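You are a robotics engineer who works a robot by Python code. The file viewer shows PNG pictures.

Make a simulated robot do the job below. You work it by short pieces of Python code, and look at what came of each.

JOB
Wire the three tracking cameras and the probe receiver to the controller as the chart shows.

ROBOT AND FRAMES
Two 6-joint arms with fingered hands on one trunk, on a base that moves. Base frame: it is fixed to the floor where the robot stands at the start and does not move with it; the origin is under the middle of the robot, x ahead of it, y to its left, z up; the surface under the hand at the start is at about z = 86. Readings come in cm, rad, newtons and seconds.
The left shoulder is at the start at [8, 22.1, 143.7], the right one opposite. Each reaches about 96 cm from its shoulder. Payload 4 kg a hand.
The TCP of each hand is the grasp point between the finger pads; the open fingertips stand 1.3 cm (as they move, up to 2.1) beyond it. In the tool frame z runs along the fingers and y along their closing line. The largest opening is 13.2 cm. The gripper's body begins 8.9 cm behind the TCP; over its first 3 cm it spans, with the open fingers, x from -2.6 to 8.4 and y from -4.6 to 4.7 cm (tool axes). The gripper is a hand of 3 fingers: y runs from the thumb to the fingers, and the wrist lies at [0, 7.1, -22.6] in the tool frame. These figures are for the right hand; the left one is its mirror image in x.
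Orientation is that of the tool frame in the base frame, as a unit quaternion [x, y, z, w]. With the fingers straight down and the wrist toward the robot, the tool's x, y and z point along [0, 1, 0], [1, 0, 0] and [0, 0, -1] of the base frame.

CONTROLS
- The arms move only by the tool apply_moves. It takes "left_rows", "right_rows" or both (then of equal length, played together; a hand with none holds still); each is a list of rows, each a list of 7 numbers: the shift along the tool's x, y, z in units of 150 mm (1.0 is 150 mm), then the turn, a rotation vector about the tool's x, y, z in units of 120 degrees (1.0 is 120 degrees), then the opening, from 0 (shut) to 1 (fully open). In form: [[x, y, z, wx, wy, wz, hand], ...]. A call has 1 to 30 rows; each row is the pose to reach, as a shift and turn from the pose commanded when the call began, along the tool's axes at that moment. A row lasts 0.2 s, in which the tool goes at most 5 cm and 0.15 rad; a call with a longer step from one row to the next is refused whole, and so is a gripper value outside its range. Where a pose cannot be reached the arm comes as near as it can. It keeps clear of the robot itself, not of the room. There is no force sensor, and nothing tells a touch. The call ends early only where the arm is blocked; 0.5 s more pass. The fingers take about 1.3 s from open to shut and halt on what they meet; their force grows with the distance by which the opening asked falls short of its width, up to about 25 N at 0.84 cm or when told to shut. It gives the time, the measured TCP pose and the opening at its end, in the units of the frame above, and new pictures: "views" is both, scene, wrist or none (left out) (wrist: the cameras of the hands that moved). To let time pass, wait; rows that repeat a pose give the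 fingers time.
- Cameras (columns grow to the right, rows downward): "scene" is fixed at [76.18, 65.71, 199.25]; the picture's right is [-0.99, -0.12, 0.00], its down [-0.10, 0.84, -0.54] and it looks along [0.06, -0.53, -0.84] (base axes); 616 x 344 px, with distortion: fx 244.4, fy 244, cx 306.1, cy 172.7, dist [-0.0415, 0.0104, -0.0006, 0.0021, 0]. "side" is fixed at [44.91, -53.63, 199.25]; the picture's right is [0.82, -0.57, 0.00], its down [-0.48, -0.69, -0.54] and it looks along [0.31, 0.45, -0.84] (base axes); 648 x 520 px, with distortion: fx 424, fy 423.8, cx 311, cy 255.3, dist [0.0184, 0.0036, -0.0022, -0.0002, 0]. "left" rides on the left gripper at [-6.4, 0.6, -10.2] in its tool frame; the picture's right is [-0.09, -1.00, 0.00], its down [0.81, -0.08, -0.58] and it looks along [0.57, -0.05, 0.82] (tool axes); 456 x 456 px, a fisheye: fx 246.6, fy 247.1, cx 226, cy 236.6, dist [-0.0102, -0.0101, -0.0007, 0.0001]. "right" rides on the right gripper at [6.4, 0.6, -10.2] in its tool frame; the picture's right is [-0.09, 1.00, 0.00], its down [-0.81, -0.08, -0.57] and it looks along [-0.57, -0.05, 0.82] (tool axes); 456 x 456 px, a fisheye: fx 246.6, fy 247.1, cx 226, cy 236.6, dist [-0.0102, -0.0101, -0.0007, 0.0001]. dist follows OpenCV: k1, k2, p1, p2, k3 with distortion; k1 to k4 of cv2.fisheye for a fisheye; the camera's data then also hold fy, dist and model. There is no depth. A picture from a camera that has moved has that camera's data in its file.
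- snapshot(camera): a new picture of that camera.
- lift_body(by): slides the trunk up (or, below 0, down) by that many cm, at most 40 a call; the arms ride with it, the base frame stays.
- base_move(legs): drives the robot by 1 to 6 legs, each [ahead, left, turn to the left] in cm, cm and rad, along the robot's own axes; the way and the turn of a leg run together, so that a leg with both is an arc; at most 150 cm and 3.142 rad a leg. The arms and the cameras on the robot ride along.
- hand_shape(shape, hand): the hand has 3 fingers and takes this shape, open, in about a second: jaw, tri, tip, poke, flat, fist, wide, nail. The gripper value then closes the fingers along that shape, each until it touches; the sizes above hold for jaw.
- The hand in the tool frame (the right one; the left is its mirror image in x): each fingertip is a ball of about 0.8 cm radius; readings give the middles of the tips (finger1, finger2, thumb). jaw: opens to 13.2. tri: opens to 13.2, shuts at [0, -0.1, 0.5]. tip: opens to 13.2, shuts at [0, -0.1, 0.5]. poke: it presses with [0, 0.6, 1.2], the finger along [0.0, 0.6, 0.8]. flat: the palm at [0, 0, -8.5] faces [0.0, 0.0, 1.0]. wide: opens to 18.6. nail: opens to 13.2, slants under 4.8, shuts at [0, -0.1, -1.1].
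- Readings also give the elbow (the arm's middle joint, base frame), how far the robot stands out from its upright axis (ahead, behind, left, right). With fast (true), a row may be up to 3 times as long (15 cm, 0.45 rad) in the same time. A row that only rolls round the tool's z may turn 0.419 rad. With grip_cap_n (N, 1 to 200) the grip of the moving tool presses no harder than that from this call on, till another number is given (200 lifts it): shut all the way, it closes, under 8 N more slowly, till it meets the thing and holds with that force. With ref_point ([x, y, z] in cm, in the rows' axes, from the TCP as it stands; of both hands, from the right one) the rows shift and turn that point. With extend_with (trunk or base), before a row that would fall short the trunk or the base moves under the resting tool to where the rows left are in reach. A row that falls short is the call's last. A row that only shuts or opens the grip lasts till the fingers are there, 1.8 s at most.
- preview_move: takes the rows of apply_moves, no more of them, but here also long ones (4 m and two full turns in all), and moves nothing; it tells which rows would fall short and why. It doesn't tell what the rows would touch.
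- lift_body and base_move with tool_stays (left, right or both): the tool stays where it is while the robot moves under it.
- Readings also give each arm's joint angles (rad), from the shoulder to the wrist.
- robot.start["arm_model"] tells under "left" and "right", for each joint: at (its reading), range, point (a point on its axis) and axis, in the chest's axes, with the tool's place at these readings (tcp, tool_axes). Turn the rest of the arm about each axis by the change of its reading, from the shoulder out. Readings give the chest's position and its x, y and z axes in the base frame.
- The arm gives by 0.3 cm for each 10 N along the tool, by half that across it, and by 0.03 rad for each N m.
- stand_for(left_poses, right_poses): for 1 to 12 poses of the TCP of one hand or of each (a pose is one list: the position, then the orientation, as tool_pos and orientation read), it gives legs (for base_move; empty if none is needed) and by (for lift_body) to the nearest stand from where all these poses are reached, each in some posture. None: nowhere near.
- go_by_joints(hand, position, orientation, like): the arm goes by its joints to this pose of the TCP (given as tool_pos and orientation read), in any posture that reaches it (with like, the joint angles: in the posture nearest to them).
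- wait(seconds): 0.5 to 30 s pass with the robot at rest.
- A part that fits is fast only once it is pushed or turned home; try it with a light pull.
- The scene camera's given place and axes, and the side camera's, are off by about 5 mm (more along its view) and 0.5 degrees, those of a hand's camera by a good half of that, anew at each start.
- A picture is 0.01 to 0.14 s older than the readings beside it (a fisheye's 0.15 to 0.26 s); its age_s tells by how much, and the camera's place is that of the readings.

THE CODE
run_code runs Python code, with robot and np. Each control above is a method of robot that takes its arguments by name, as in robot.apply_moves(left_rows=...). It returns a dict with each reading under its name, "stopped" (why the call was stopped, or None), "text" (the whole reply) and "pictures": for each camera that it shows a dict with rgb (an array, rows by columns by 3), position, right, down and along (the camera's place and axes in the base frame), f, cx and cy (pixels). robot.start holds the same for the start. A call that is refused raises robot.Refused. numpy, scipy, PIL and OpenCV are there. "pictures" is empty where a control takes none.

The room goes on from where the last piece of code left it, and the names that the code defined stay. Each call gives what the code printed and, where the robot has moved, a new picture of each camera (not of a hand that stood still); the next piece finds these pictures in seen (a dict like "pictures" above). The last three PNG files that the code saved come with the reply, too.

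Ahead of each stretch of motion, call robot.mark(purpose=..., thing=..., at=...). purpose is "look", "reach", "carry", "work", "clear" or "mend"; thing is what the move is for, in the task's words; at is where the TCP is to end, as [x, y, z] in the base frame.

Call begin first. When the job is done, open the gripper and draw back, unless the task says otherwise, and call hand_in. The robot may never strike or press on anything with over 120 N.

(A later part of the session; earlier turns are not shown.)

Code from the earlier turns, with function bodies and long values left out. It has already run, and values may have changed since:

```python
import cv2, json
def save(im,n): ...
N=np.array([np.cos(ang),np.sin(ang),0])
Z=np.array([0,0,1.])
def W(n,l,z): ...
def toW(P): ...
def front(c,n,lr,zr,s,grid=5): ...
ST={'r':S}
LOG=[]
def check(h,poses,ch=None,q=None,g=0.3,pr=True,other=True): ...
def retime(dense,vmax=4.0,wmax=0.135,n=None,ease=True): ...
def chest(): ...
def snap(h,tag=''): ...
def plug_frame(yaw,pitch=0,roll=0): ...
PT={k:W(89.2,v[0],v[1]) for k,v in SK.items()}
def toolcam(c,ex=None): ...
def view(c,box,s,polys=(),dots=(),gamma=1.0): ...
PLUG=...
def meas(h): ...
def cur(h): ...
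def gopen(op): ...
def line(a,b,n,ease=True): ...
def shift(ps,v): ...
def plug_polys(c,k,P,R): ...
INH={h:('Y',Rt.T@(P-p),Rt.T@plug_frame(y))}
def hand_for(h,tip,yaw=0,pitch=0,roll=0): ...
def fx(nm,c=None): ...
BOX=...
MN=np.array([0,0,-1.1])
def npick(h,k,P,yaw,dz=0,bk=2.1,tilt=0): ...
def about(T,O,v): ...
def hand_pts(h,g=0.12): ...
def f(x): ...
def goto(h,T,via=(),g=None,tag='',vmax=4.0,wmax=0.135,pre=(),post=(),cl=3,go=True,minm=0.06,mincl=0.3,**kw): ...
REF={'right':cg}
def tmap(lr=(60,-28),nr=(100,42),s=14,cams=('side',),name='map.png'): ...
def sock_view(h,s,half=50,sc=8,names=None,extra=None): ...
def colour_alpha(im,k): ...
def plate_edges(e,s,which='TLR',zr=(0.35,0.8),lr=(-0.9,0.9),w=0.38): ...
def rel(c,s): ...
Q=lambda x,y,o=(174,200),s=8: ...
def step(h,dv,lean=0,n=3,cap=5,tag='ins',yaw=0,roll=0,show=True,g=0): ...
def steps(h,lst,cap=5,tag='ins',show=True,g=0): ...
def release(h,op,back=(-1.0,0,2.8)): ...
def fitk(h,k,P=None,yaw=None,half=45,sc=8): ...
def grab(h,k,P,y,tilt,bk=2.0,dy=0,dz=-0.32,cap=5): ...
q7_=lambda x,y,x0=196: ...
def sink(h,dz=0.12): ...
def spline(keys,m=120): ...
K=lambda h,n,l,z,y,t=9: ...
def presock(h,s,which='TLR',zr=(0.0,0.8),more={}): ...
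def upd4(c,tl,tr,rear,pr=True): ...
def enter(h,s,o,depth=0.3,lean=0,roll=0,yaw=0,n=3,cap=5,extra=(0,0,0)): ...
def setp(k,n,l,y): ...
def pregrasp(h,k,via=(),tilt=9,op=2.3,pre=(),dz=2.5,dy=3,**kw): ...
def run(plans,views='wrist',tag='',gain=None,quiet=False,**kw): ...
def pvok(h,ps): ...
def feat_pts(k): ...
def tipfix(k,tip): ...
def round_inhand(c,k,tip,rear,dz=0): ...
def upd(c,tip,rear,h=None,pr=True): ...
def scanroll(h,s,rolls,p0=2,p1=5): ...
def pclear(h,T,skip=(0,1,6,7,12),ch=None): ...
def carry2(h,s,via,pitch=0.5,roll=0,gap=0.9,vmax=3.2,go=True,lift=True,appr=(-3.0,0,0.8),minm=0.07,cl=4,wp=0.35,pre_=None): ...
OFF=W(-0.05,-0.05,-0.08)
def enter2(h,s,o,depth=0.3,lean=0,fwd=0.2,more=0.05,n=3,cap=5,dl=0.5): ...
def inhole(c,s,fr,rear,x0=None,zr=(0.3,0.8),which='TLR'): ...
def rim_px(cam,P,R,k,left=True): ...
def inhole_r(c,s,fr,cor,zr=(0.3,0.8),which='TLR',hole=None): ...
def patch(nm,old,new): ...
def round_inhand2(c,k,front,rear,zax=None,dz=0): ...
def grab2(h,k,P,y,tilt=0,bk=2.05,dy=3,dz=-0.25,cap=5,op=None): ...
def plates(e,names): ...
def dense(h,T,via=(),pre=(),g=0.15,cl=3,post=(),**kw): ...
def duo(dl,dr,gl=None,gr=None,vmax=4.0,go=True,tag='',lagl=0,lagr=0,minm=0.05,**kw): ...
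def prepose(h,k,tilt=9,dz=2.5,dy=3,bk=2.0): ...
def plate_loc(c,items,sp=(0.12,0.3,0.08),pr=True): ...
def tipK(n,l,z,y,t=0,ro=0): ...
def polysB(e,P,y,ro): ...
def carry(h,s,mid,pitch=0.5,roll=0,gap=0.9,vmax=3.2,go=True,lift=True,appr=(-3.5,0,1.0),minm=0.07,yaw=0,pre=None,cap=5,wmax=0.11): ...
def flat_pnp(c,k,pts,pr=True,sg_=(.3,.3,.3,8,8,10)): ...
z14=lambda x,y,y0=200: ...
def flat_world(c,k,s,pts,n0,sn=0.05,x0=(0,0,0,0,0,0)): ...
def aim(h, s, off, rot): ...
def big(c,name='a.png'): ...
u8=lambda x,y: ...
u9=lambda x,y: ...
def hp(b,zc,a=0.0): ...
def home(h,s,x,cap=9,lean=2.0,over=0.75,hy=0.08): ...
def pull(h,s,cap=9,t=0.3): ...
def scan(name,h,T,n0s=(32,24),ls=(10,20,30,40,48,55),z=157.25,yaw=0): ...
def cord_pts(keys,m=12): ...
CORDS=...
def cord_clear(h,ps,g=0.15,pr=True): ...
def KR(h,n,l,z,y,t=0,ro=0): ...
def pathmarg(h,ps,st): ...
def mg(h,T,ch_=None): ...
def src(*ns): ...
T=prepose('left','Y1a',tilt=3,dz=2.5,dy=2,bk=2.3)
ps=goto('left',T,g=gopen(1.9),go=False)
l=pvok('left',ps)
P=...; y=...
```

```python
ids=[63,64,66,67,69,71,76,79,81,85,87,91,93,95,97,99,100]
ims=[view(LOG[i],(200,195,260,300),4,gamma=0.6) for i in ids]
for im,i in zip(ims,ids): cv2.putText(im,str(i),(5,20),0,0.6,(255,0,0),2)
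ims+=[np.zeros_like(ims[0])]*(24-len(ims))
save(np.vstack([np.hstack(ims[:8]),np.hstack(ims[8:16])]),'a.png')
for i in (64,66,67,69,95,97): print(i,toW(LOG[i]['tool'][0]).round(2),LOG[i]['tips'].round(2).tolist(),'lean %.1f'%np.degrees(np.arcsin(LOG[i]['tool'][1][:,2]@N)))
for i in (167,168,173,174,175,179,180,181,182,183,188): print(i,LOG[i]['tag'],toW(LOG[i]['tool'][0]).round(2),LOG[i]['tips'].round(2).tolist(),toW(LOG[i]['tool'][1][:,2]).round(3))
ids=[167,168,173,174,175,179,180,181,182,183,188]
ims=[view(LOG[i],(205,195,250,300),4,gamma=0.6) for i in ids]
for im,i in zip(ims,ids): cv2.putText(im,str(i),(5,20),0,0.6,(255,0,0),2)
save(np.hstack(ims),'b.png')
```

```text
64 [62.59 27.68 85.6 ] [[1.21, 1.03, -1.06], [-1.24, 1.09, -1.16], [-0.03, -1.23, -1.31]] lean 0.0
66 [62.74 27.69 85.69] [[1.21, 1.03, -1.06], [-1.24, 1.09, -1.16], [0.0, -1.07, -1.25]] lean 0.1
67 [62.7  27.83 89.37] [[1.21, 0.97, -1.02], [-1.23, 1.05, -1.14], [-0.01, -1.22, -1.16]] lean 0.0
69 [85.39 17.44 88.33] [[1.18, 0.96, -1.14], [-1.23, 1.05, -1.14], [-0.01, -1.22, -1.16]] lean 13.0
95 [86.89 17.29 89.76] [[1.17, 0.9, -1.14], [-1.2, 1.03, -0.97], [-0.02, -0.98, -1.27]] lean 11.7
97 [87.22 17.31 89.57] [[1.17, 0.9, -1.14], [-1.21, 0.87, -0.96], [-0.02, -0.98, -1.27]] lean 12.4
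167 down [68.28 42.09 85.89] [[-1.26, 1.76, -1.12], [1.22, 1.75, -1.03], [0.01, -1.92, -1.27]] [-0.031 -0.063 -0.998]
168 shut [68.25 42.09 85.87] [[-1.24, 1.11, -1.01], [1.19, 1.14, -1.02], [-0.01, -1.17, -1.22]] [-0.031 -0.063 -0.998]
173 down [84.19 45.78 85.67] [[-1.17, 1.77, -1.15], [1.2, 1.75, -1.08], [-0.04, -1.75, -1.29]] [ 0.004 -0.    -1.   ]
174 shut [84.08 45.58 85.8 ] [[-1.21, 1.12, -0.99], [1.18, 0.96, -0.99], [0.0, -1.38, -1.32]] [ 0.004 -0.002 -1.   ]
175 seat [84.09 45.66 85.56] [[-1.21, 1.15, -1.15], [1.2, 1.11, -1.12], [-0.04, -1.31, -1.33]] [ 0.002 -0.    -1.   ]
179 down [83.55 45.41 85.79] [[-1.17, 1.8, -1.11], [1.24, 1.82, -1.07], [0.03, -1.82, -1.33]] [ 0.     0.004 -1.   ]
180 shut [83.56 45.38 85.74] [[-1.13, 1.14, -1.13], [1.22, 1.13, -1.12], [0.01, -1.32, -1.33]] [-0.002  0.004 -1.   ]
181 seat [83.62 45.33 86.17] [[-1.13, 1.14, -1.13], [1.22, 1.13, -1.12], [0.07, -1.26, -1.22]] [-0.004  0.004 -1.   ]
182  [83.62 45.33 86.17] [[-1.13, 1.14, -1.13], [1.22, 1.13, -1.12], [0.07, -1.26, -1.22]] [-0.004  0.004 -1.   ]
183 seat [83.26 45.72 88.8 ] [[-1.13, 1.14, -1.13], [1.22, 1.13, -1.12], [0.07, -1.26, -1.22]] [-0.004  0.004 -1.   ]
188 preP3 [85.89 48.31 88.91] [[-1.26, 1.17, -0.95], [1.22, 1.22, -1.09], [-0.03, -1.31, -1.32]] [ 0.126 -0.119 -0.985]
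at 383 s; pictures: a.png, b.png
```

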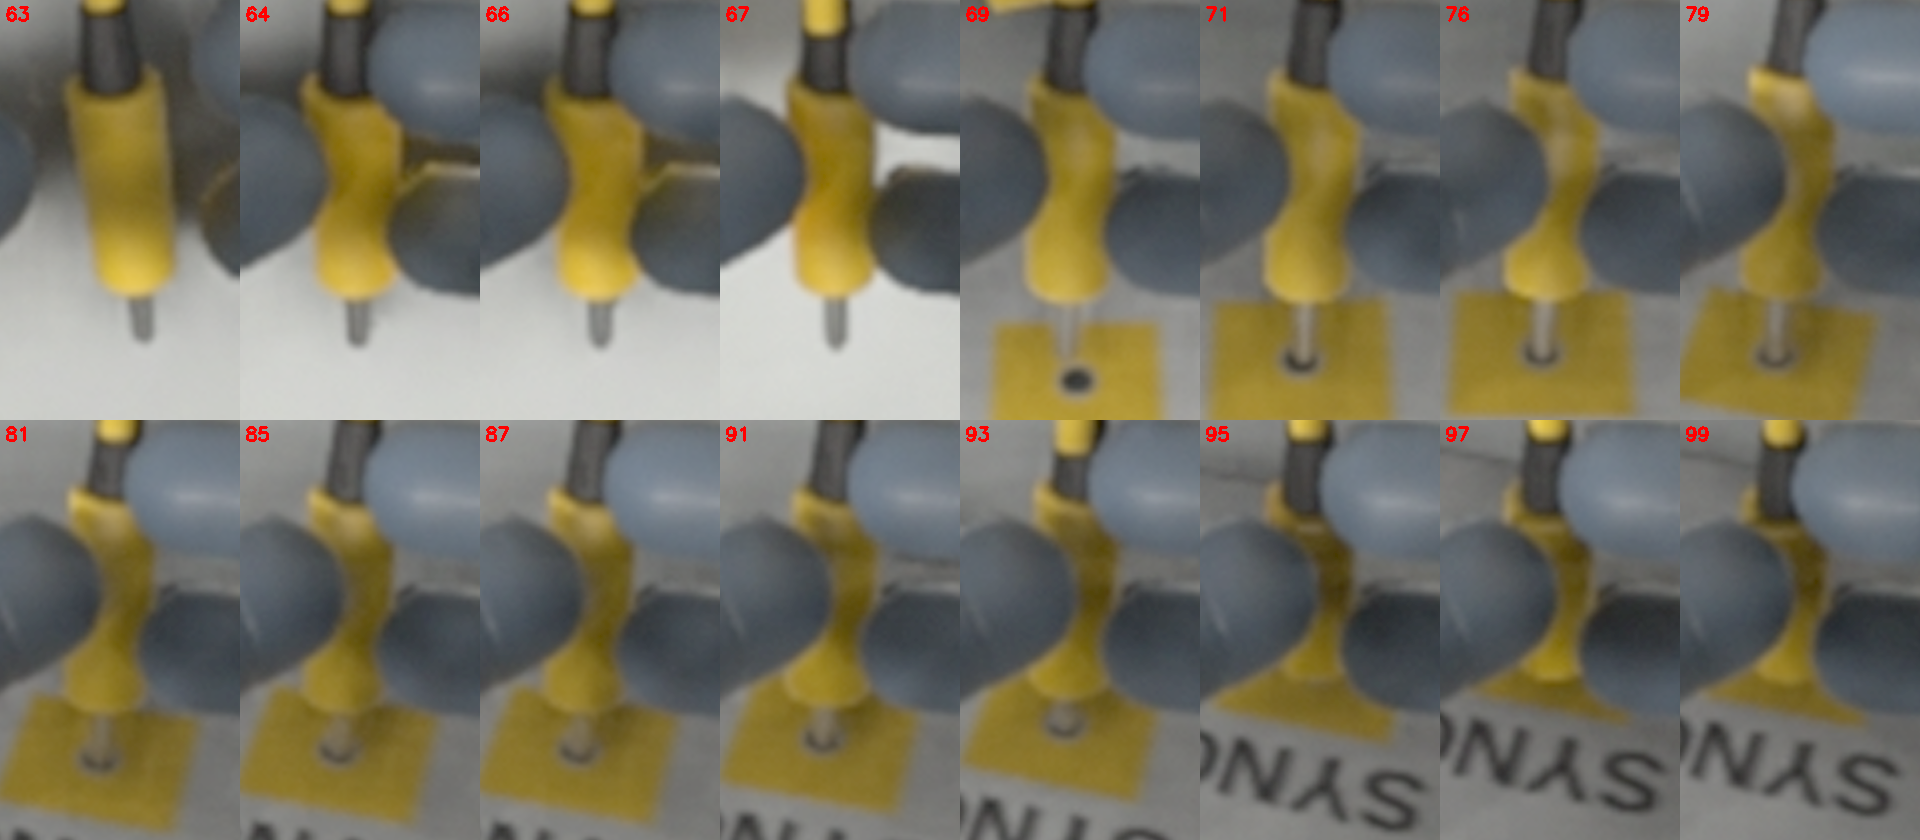

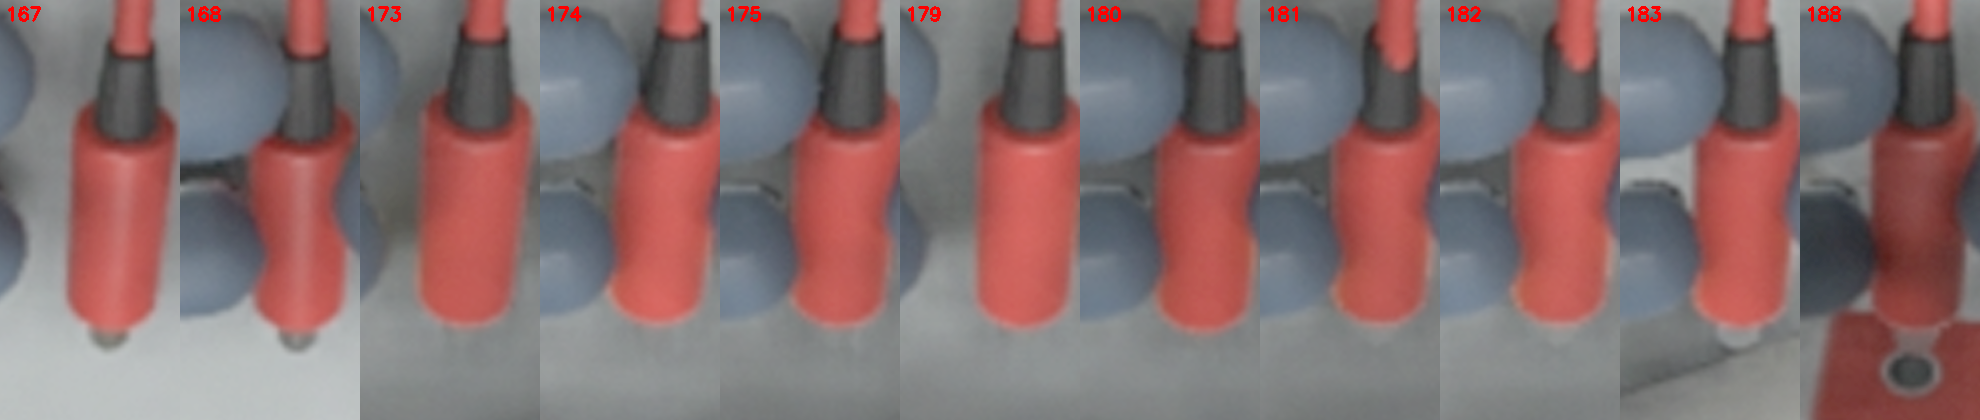

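```python
tilt=2; T=npick('left','Y',P,y,-0.3+1.2*np.sin(np.radians(tilt)),2.25,tilt); T=about(T,T[0],-Z*3)
print(toW(T[0]).round(2),toW(cur('right')[0]).round(2),toW(meas('right')[0]).round(2))
R0=cur('right'); hd=plug_frame(-122); TR=shift(about(R0,R0[0]+R0[1]@MN,hd[:,1]*2.0),-Z*0.17-hd[:,0]*0.05)
print('right z axis',toW(R0[1][:,2]).round(3),toW(TR[1][:,2]).round(3),toW(TR[0]).round(2))
robot.mark(purpose='reach',thing='yellow sync plug',at=T[0].tolist())
pl=line(cur('left'),T,4); prr=[R0,R0]+line(R0,TR,2)
r=run({'left':(pl,None),'right':(prr,gopen(1.6))},tag='down'); cdL,cdR=ST['left'],ST['right']
r=run({'left':([T]*3,0),'right':([TR]*3,0)},tag='shut',grip_cap_n=5); cgL,cgR=ST['left'],ST['right']; REF['left']=cgL; REF['right']=cgR
save(np.hstack([view(x,(196,200,266,305),7,gamma=0.6) for x in (cdL,cgL,cdR,cgR)]),'d1.png')
```

```text
[61.38 57.68 85.68] [73.25 41.25 85.75] [73.43 41.23 85.91]
right z axis [-0.028 -0.044 -0.999] [-0.009 -0.015 -1.   ] [73.29 41.33 85.58]
left W [61.25 57.58 85.76] err [-0.14 -0.1   0.07] [-0.   0.2 -0.2] open 2.03  t 384.3
right W [73.3  41.27 85.75] err [ 0.   -0.06  0.16] [ 0.1  0.  -0.1] open 1.8  t 384.3
left W [61.27 57.55 85.78] err [-0.12 -0.12  0.1 ] [ 0.1  0.2 -0.2] open 0.44 [[-1.15, 0.84, -1.04], [1.23, 1.02, -1.03], [0.08, -1.25, -1.22]] t 385.9
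right W [73.33 41.24 85.7 ] err [ 0.03 -0.08  0.11] [ 0.1 -0.  -0. ] open 0.67 [[1.17, 1.21, -1.16], [-1.22, 1.15, -1.14], [0.01, -1.23, -1.31]] t 385.9
at 386 s; pictures: scene, left, side, d1.png
```

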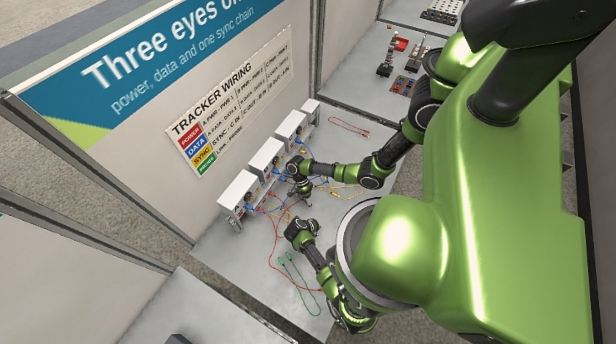

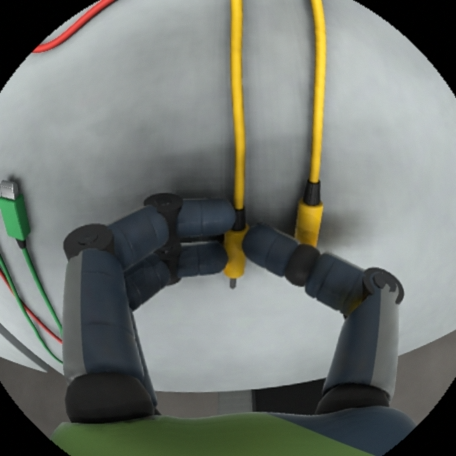

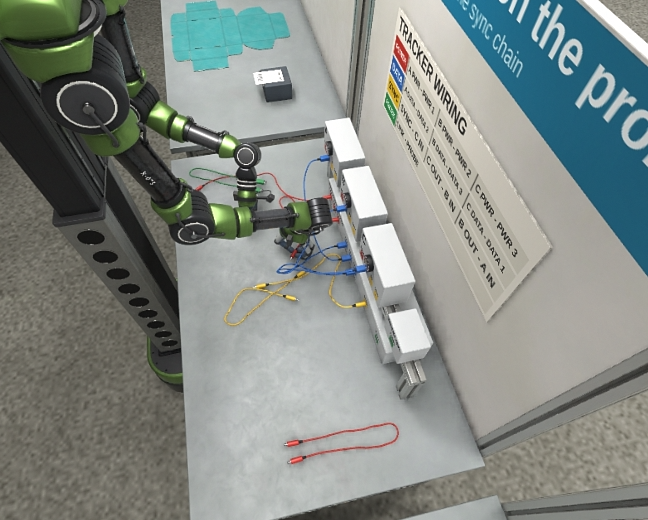

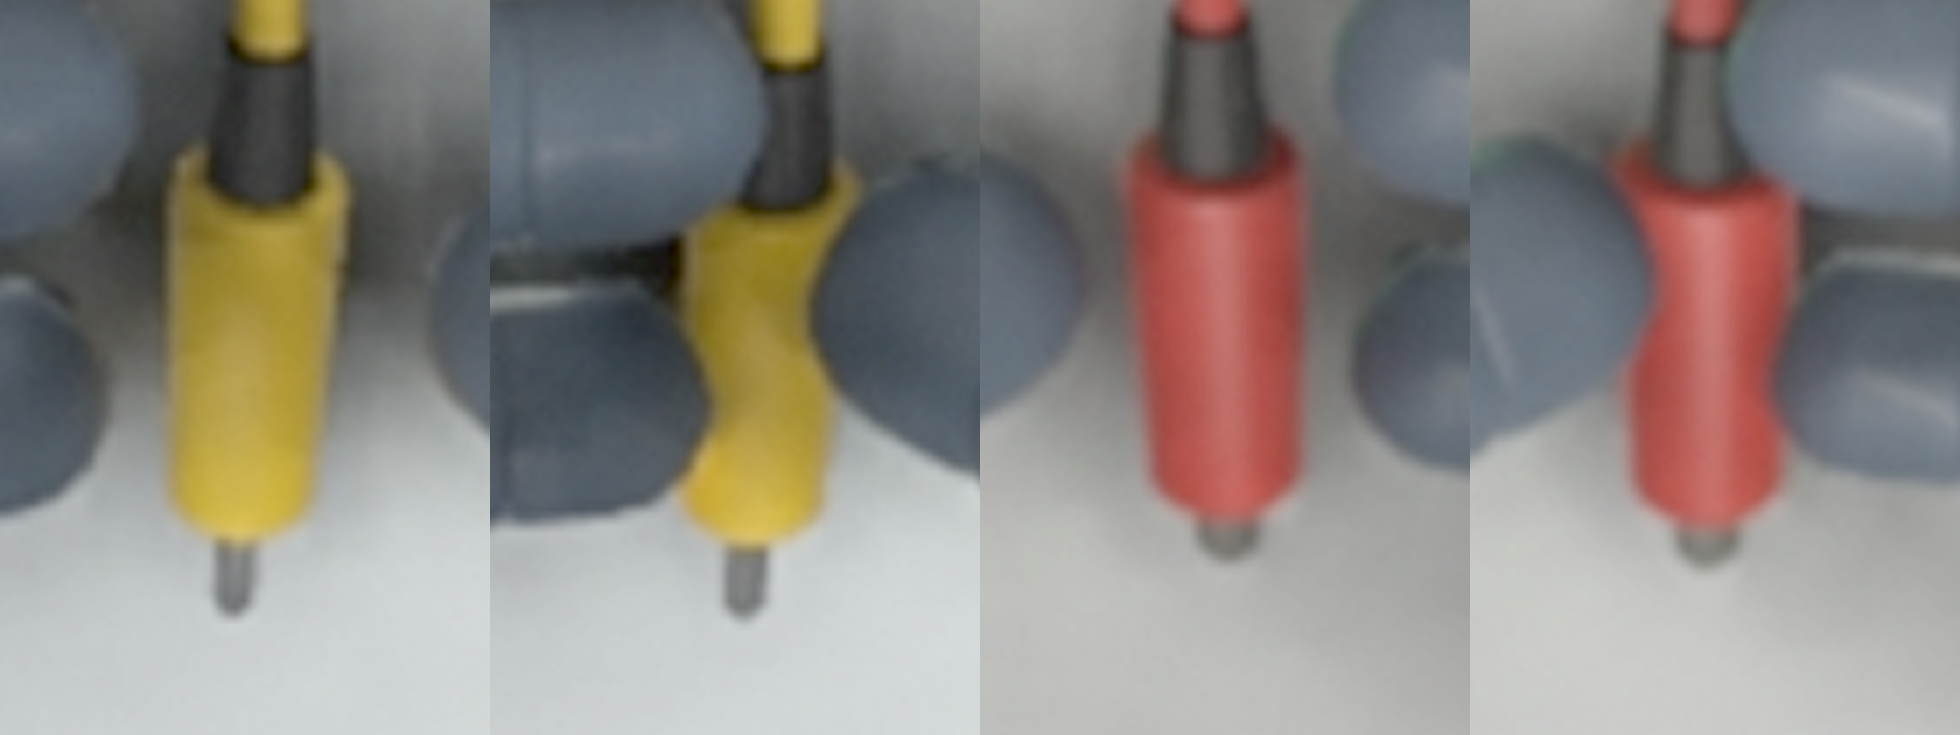

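```python
INH['left']=round_inhand2(cgL,'Y',q7_(750,545),q7_(787,210))
INH['right']=round_inhand2(cgR,'R',q7_(1706,525),q7_(1701,187))
t=toolcam(cgL); t2=toolcam(cgR)
save(np.hstack([view(cgL,(196,200,266,305),7,gamma=0.6,polys=plug_polys(t,*INH['left'])),view(cgR,(196,200,266,305),7,gamma=0.6,polys=plug_polys(t2,*INH['right']))]),'d1.png')
h='left'; T0=cur(h); ch=chest()
for n_,l_ in((48,58),(45,60),(43,63),(45,67),(50,68)):
    print((n_,l_),[(y_,ro,round(mg(h,KR(h,n_,l_,88.5,y_,2,ro)),2)) for y_,ro in((165,0),(130,0),(100,0),(70,0),(70,-10),(50,0),(50,-10),(30,0),(30,-10),(0,0),(-20,0))])
```

```text
len 2.82 mid [ 0.75 -0.12 -0.88] front [ 2.15 -0.16 -0.83] dir [ 0.999 -0.028  0.038]
len 2.80 mid [-0.77 -0.04 -0.99] front [-2.13 -0.14 -0.97] dir [-0.997 -0.076  0.016]
(48, 58) [(165, 0, np.float64(0.61)), (130, 0, np.float64(0.56)), (100, 0, np.float64(0.27)), (70, 0, np.float64(0.06)), (70, -10, np.float64(0.22)), (50, 0, np.float64(-0.03)), (50, -10, np.float64(0.14)), (30, 0, np.float64(-0.07)), (30, -10, np.float64(0.1)), (0, 0, np.float64(-0.04)), (-20, 0, np.float64(0.04))]
(45, 60) [(165, 0, np.float64(0.53)), (130, 0, np.float64(0.62)), (100, 0, np.float64(0.32)), (70, 0, np.float64(0.1)), (70, -10, np.float64(0.27)), (50, 0, np.float64(0.0)), (50, -10, np.float64(0.18)), (30, 0, np.float64(-0.05)), (30, -10, np.float64(0.13)), (0, 0, np.float64(-0.04)), (-20, 0, np.float64(0.02))]
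(43, 63) [(165, 0, np.float64(0.44)), (130, 0, np.float64(0.54)), (100, 0, np.float64(0.35)), (70, 0, np.float64(0.14)), (70, -10, np.float64(0.32)), (50, 0, np.float64(0.04)), (50, -10, np.float64(0.23)), (30, 0, np.float64(-0.02)), (30, -10, np.float64(0.17)), (0, 0, np.float64(-0.03)), (-20, 0, np.float64(0.02))]
(45, 67) [(165, 0, np.float64(0.42)), (130, 0, np.float64(0.44)), (100, 0, np.float64(0.23)), (70, 0, np.float64(0.08)), (70, -10, np.float64(0.28)), (50, 0, np.float64(0.02)), (50, -10, np.float64(0.22)), (30, 0, np.float64(-0.0)), (30, -10, np.float64(0.2)), (0, 0, np.float64(0.03)), (-20, 0, np.float64(0.09))]
(50, 68) [(165, 0, np.float64(0.53)), (130, 0, np.float64(0.29)), (100, 0, np.float64(0.1)), (70, 0, np.float64(-0.0)), (70, -10, np.float64(0.19)), (50, 0, np.float64(-0.03)), (50, -10, np.float64(0.17)), (30, 0, np.float64(-0.01)), (30, -10, np.float64(0.19)), (0, 0, np.float64(0.1)), (-20, 0, np.float64(0.21))]
at 386 s; pictures: d1.png
```

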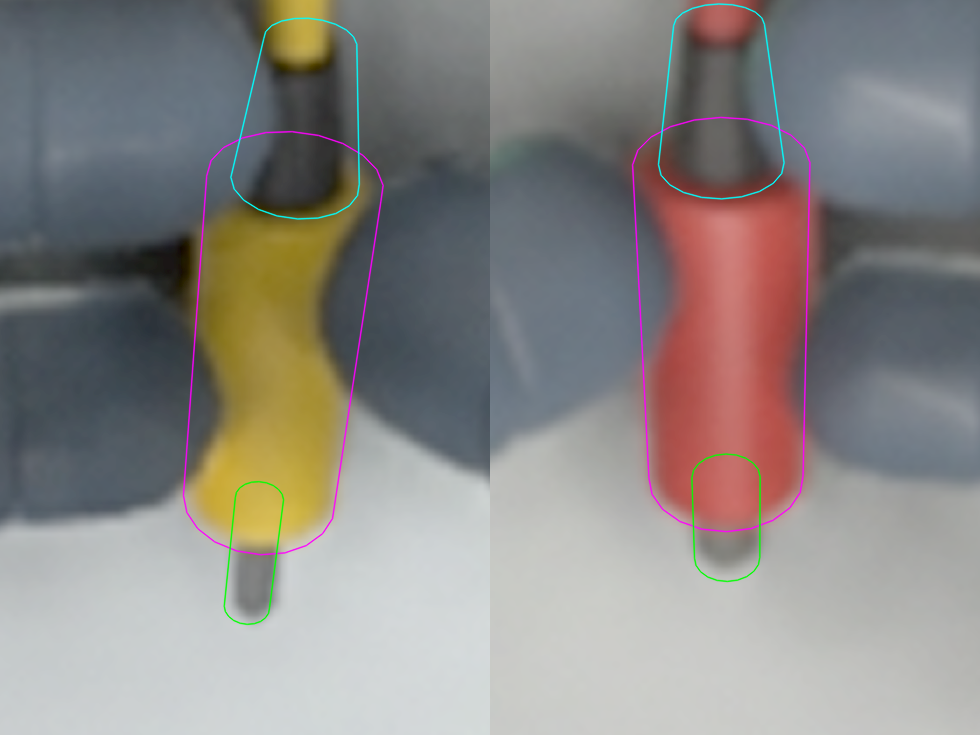

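```python
h='left'; T0=cur(h); pre=[shift(T0,Z*z) for z in (0.25,0.7,1.4)]
keys=[pre[-1],KR(h,56,58.3,89,160,2,0),KR(h,48,59.5,89.3,140,2,0),KR(h,43,62,89.3,105,2,-3),KR(h,41.5,64.5,89.3,70,2,-8)]
ps=pre+retime(spline(keys),3.2,0.11); d=check(h,ps[3:],g=0.1); l=pvok(h,ps)
if d and d['marg']>0.1 and 'every row' in l:
    robot.mark(purpose='carry',thing='yellow sync plug: draw its lead out of the red lead\'s curl',at=ps[-1][0].tolist())
    r=run({h:(ps,0)},tag='drawY1a',grip_cap_n=5)
    tmap((95,10),(100,36),15,cams=('scene',),name='map2.png')
    save(np.hstack([view(x,(196,200,266,305),7,gamma=0.6) for x in (cgL,ST['left'])]),'d1.png')
```

```text
left {'n': 19, 'marg': np.float64(0.31), 'at': 18, 'jstep': np.float64(0.09), 'clear': (1.3, 8, 6), 'cat': 0, 'other': np.float64(9.4), 'qend': [-1.26, -0.57, 1.89, 0.42, -1.7, 0.89]}
preview: every row is in reach
left W [41.45 64.56 88.25] err [-0.2   0.08  0.04] [ 0.1  0.1 -0.2] open 0.33 [[-1.15, 0.84, -1.04], [1.23, 1.02, -1.03], [0.08, -1.25, -1.22]] t 391.5
at 392 s; pictures: scene, left, side, map2.png, d1.png
```

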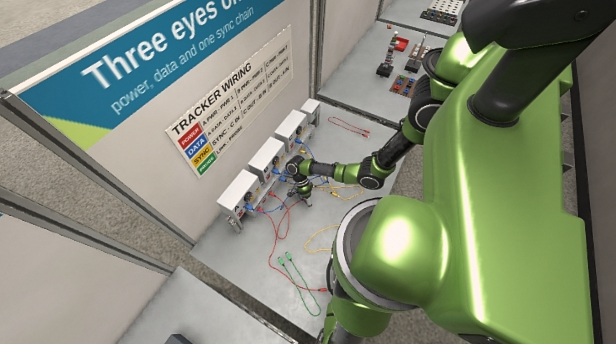

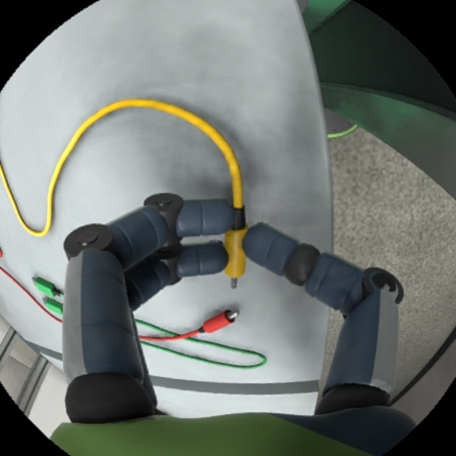

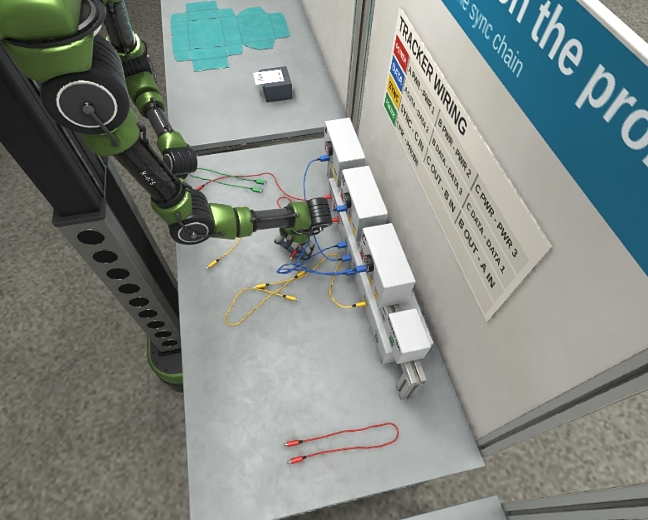

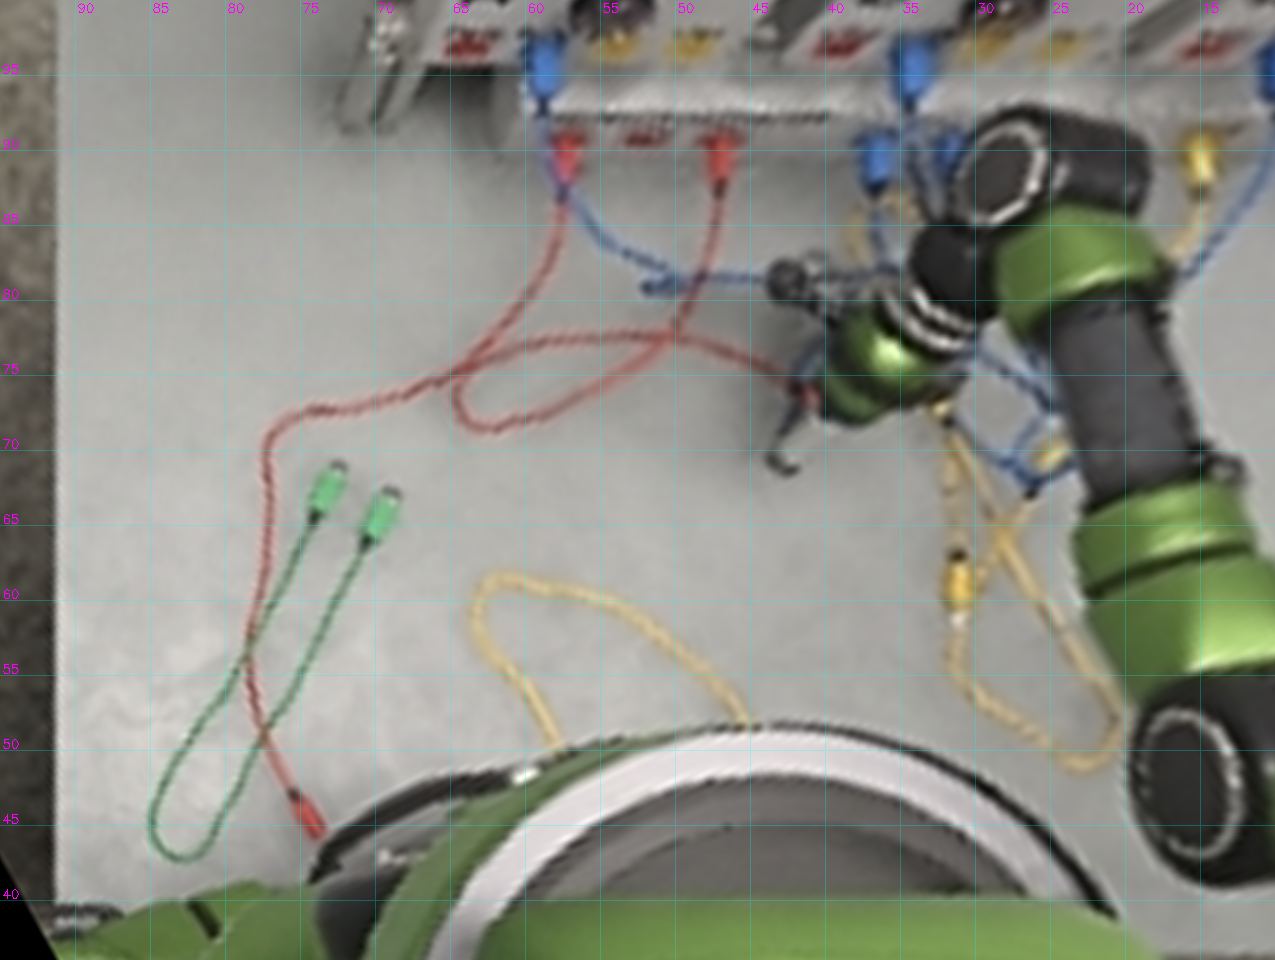

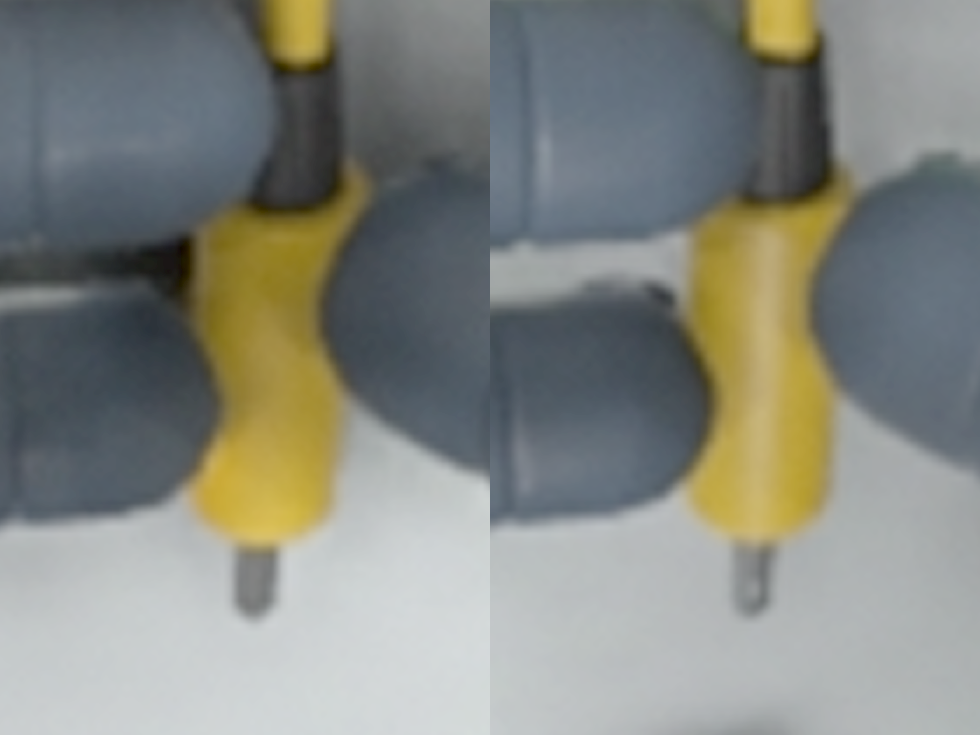

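```python
h='right'; ch=chest()
mid=[KR(h,72.5,42,88,-95,3,10),KR(h,72.5,43,88.5,-70,3,14),KR(h,72.5,44,90,-35,6,10),KR(h,72.5,45,94,-5,8,0),KR(h,73,43,101,8,14,0),KR(h,76,34,106,5,16,0),KR(h,80,27,105,0,12,0)]
for pitch,roll in ((2,0),(4,0),(4,-3),(6,-3),(8,-3)):
    Tp=hand_for(h,PT['CPWR'],0,pitch,roll); Th=hand_for(h,PT['CPWR']+0.85*N,0,pitch,roll)
    print(pitch,roll,'lean %.1f'%np.degrees(np.arcsin(Tp[1][:,2]@N)),pclear(h,Tp),pclear(h,Th))
carry(h,'CPWR',mid,pitch=4,roll=-2,go=False,appr=(-3,0.3,1.0))
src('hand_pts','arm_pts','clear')
tmap((95,10),(100,36),15,cams=('side',),name='map.png')
```

```text
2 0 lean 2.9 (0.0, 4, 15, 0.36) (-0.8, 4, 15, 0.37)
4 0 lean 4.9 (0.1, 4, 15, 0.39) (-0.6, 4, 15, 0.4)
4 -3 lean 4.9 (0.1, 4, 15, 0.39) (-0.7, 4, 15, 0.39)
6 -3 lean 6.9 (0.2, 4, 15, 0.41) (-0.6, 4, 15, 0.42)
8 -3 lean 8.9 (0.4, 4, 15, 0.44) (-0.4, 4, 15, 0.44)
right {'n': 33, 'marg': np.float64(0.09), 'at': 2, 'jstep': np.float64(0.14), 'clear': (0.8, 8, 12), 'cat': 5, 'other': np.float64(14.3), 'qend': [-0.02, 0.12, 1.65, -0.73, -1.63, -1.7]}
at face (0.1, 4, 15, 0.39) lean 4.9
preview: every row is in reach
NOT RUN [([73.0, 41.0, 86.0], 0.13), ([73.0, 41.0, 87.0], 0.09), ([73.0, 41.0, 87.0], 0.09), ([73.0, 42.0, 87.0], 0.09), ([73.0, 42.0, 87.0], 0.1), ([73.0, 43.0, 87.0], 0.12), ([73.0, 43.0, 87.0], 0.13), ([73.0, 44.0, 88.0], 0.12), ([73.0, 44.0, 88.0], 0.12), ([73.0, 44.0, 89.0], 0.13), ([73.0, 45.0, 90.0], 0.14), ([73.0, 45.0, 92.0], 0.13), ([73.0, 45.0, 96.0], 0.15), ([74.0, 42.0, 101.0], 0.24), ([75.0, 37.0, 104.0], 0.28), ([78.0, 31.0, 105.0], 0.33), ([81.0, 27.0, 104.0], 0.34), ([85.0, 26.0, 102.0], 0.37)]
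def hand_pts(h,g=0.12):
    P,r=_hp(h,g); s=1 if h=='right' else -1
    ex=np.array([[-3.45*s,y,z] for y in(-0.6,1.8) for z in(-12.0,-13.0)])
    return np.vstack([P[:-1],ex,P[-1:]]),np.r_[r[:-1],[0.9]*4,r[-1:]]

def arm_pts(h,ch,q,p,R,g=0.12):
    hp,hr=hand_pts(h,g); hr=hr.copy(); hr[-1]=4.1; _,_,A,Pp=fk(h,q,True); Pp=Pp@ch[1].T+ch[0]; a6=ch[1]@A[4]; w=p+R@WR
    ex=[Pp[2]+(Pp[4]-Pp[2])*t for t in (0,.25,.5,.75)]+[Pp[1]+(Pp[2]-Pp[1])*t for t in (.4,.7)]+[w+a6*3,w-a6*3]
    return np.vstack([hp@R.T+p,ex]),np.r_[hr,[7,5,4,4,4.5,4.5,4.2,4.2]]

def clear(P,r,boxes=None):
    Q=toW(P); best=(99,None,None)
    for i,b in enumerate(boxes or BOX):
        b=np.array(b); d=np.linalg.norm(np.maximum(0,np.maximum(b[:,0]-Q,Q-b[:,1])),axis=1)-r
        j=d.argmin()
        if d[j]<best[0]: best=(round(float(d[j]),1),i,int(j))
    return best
at 392 s; pictures: scene, side, map.png
```

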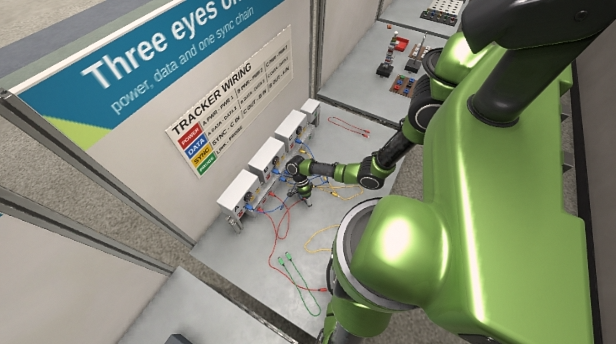

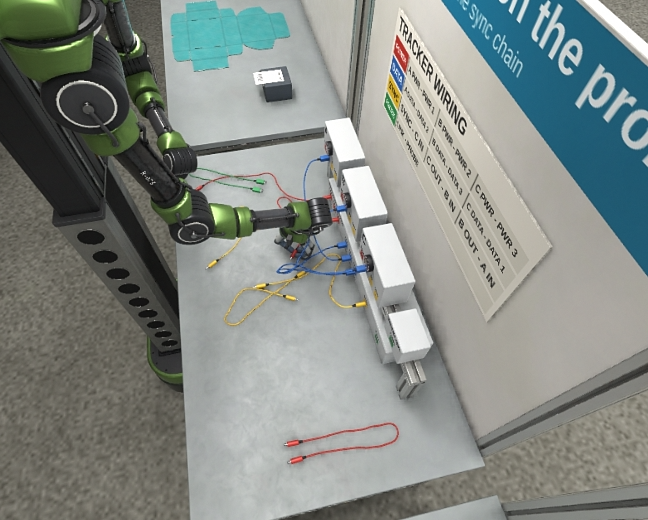

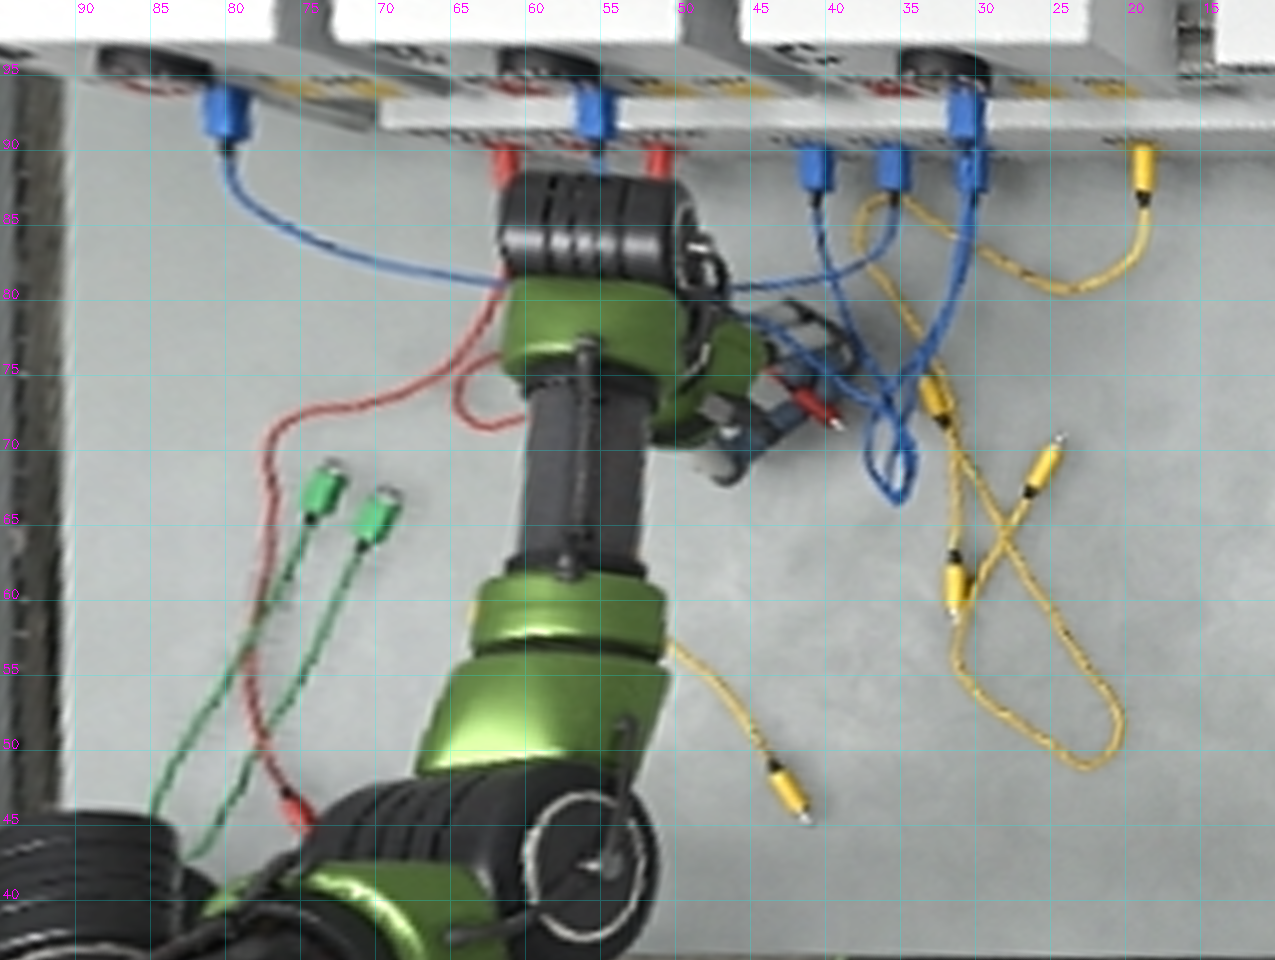

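```python
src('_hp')
for pitch,roll in ((4,0),(4,-4),(4,4),(7,0),(7,-6),(7,6)):
    Th=hand_for(h,PT['CPWR']+0.85*N,0,pitch,roll); hp_,hr_=hand_pts(h,0.03); Pw=toW(hp_@Th[1].T+Th[0]) 
    print(pitch,roll,[(i,Pw[i].round(1).tolist(),hr_[i]) for i in (13,14,15,16)])
e=fx('side',snap('side')); save(front(e,87.6,(32,8),(114,98),40,grid=2),'a.png')
```

```text
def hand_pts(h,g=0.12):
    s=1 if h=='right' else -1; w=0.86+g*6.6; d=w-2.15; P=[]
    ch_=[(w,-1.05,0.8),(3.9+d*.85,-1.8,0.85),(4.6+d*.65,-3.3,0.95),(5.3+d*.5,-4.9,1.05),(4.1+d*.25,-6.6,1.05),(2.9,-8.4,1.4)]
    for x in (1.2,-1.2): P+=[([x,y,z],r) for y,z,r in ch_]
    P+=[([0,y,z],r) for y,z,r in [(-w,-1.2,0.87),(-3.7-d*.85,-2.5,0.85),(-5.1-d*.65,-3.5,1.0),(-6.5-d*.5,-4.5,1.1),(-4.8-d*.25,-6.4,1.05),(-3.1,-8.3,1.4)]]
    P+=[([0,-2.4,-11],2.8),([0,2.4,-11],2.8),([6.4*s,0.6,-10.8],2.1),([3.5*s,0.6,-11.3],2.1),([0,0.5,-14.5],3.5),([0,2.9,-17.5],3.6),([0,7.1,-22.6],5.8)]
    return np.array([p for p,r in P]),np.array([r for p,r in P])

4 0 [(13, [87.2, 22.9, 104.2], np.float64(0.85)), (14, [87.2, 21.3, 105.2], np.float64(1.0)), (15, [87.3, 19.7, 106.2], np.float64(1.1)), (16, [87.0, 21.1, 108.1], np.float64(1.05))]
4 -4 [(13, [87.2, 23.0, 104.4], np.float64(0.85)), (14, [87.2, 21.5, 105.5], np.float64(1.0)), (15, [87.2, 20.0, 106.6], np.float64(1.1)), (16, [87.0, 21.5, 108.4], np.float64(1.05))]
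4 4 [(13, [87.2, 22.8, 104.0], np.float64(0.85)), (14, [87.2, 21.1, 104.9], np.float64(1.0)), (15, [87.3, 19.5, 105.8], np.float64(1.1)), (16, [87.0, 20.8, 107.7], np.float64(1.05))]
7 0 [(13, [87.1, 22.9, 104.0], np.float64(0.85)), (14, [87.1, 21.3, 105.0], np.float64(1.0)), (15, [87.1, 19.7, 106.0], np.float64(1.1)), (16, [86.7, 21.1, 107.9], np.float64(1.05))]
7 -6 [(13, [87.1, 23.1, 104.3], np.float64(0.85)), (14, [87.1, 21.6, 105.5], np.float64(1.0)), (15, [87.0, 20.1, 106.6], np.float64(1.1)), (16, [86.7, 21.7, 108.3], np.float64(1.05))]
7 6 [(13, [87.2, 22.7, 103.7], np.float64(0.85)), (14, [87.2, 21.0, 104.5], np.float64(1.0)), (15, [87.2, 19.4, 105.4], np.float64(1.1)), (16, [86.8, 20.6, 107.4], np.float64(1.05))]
at 392 s; pictures: a.png
```

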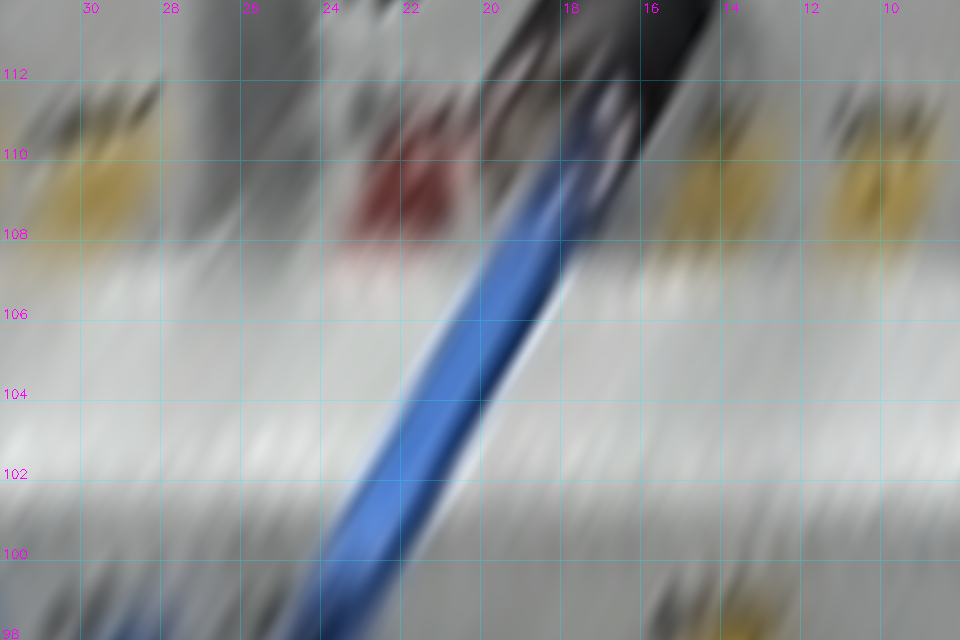

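```python
h='right'
def cpath(h,s,mid,pitch=0.5,roll=0,gap=0.9,vmax=3.2,appr=(-3.5,0,1.0),yaw=0,lift=True,wmax=0.11):
    S=PT[s]; Tp=hand_for(h,S-gap*N-OFF,yaw,pitch,roll); T0=cur(h); pre=[shift(T0,Z*z) for z in (0.25,0.7,1.4)] if lift else []
    return pre+retime(spline([pre[-1] if pre else T0]+list(mid)+[shift(Tp,W(*appr)),Tp]),vmax,wmax)
mid=[KR(h,72,42,88.3,-95,2,11),KR(h,71.5,43.5,88.8,-70,3,14),KR(h,71,45,90.3,-35,5,10),KR(h,70.5,46,94,-5,6,0),KR(h,70.5,44.5,100.5,8,10,0),KR(h,73.5,36,105.5,8,12,0),KR(h,79,28,105.5,2,9,0)]
ps=cpath(h,'CPWR',mid,pitch=3,roll=0,appr=(-2.6,0.3,1.0)); check(h,ps[3:],g=0.05); cord_clear(h,ps,g=0.05); pvok(h,ps)
for k,C in CORDS.items(): print(k,toW(C[::8]).round(0).tolist())
```

```text
right {'n': 33, 'marg': np.float64(0.08), 'at': 20, 'jstep': np.float64(0.14), 'clear': (0.9, 4, 15), 'cat': 32, 'other': np.float64(12.6), 'qend': [-0.0, 0.13, 1.65, -0.7, -1.64, -1.72]}
{'B1': (-0.4, 0, 23), 'B2': (0.9, 35, 13), 'B3': (1.7, 0, 3)} of 36
preview: every row is in reach
B1 [[85.0, 42.0, 103.0], [83.0, 42.0, 103.0], [80.0, 41.0, 102.0], [78.0, 38.0, 101.0], [75.0, 34.0, 98.0], [72.0, 31.0, 96.0], [68.0, 30.0, 94.0], [66.0, 31.0, 94.0], [69.0, 32.0, 92.0], [73.0, 32.0, 91.0], [78.0, 30.0, 90.0], [82.0, 28.0, 90.0]]
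B2 [[85.0, 22.0, 103.0], [83.0, 21.0, 103.0], [80.0, 22.0, 102.0], [77.0, 24.0, 100.0], [74.0, 26.0, 98.0], [70.0, 29.0, 95.0], [67.0, 30.0, 94.0], [67.0, 30.0, 94.0], [71.0, 30.0, 94.0], [75.0, 32.0, 93.0], [79.0, 36.0, 91.0], [83.0, 39.0, 89.0]]
B3 [[85.0, 33.0, 90.0], [83.0, 35.0, 90.0], [81.0, 38.0, 90.0], [81.0, 43.0, 90.0], [80.0, 48.0, 90.0], [80.0, 52.0, 90.0], [79.0, 57.0, 92.0], [79.0, 60.0, 95.0], [80.0, 62.0, 99.0], [81.0, 63.0, 102.0], [84.0, 63.0, 103.0]]
at 392 s; pictures: scene, side
```

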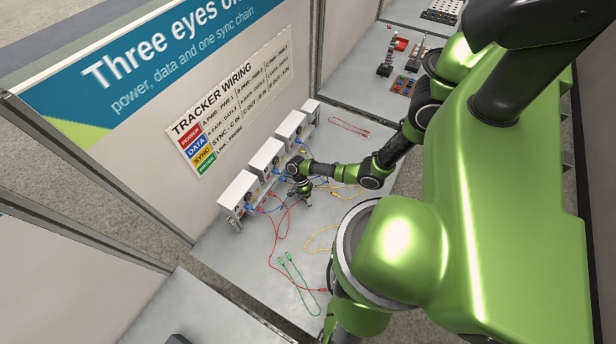

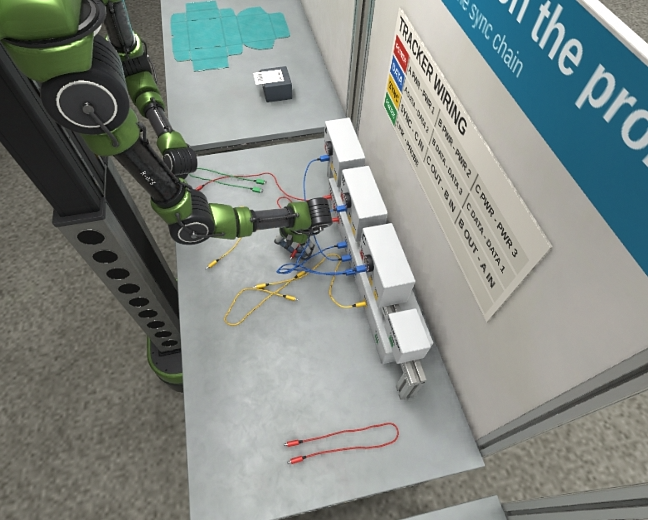

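```python
sink('right',0.08)
ok=carry(h,'CPWR',mid,pitch=3,roll=0,appr=(-2.6,0.3,1.0),minm=0.06)
if ok: c=presock(h,'CPWR')
```

```text
right {'n': 33, 'marg': np.float64(0.08), 'at': 20, 'jstep': np.float64(0.14), 'clear': (0.9, 4, 15), 'cat': 32, 'other': np.float64(12.6), 'qend': [-0.0, 0.13, 1.65, -0.7, -1.64, -1.72]}
at face (0.1, 4, 15, 0.37) lean 3.9
preview: every row is in reach
right W [ 85.27  25.65 101.96] err [-0.14 -0.05  0.09] [-0.1 -0.   0.1] open 0.0 [[1.11, 0.42, -1.05], [-1.22, 0.36, -1.09], [0.02, -0.51, -1.34]] t 400.1
loc-cmd [-0.02 -0.02  0.02] loc-meas [ 0.04  0.01 -0.02] res {'T': -0.01, 'L': -0.0, 'R': 0.0}
tip-socket [-0.94  0.01  0.15] yaw 0.1 pitch 3.0 roll -0.1 lean 4.0
at 401 s; pictures: scene, right, side, d1.png
```

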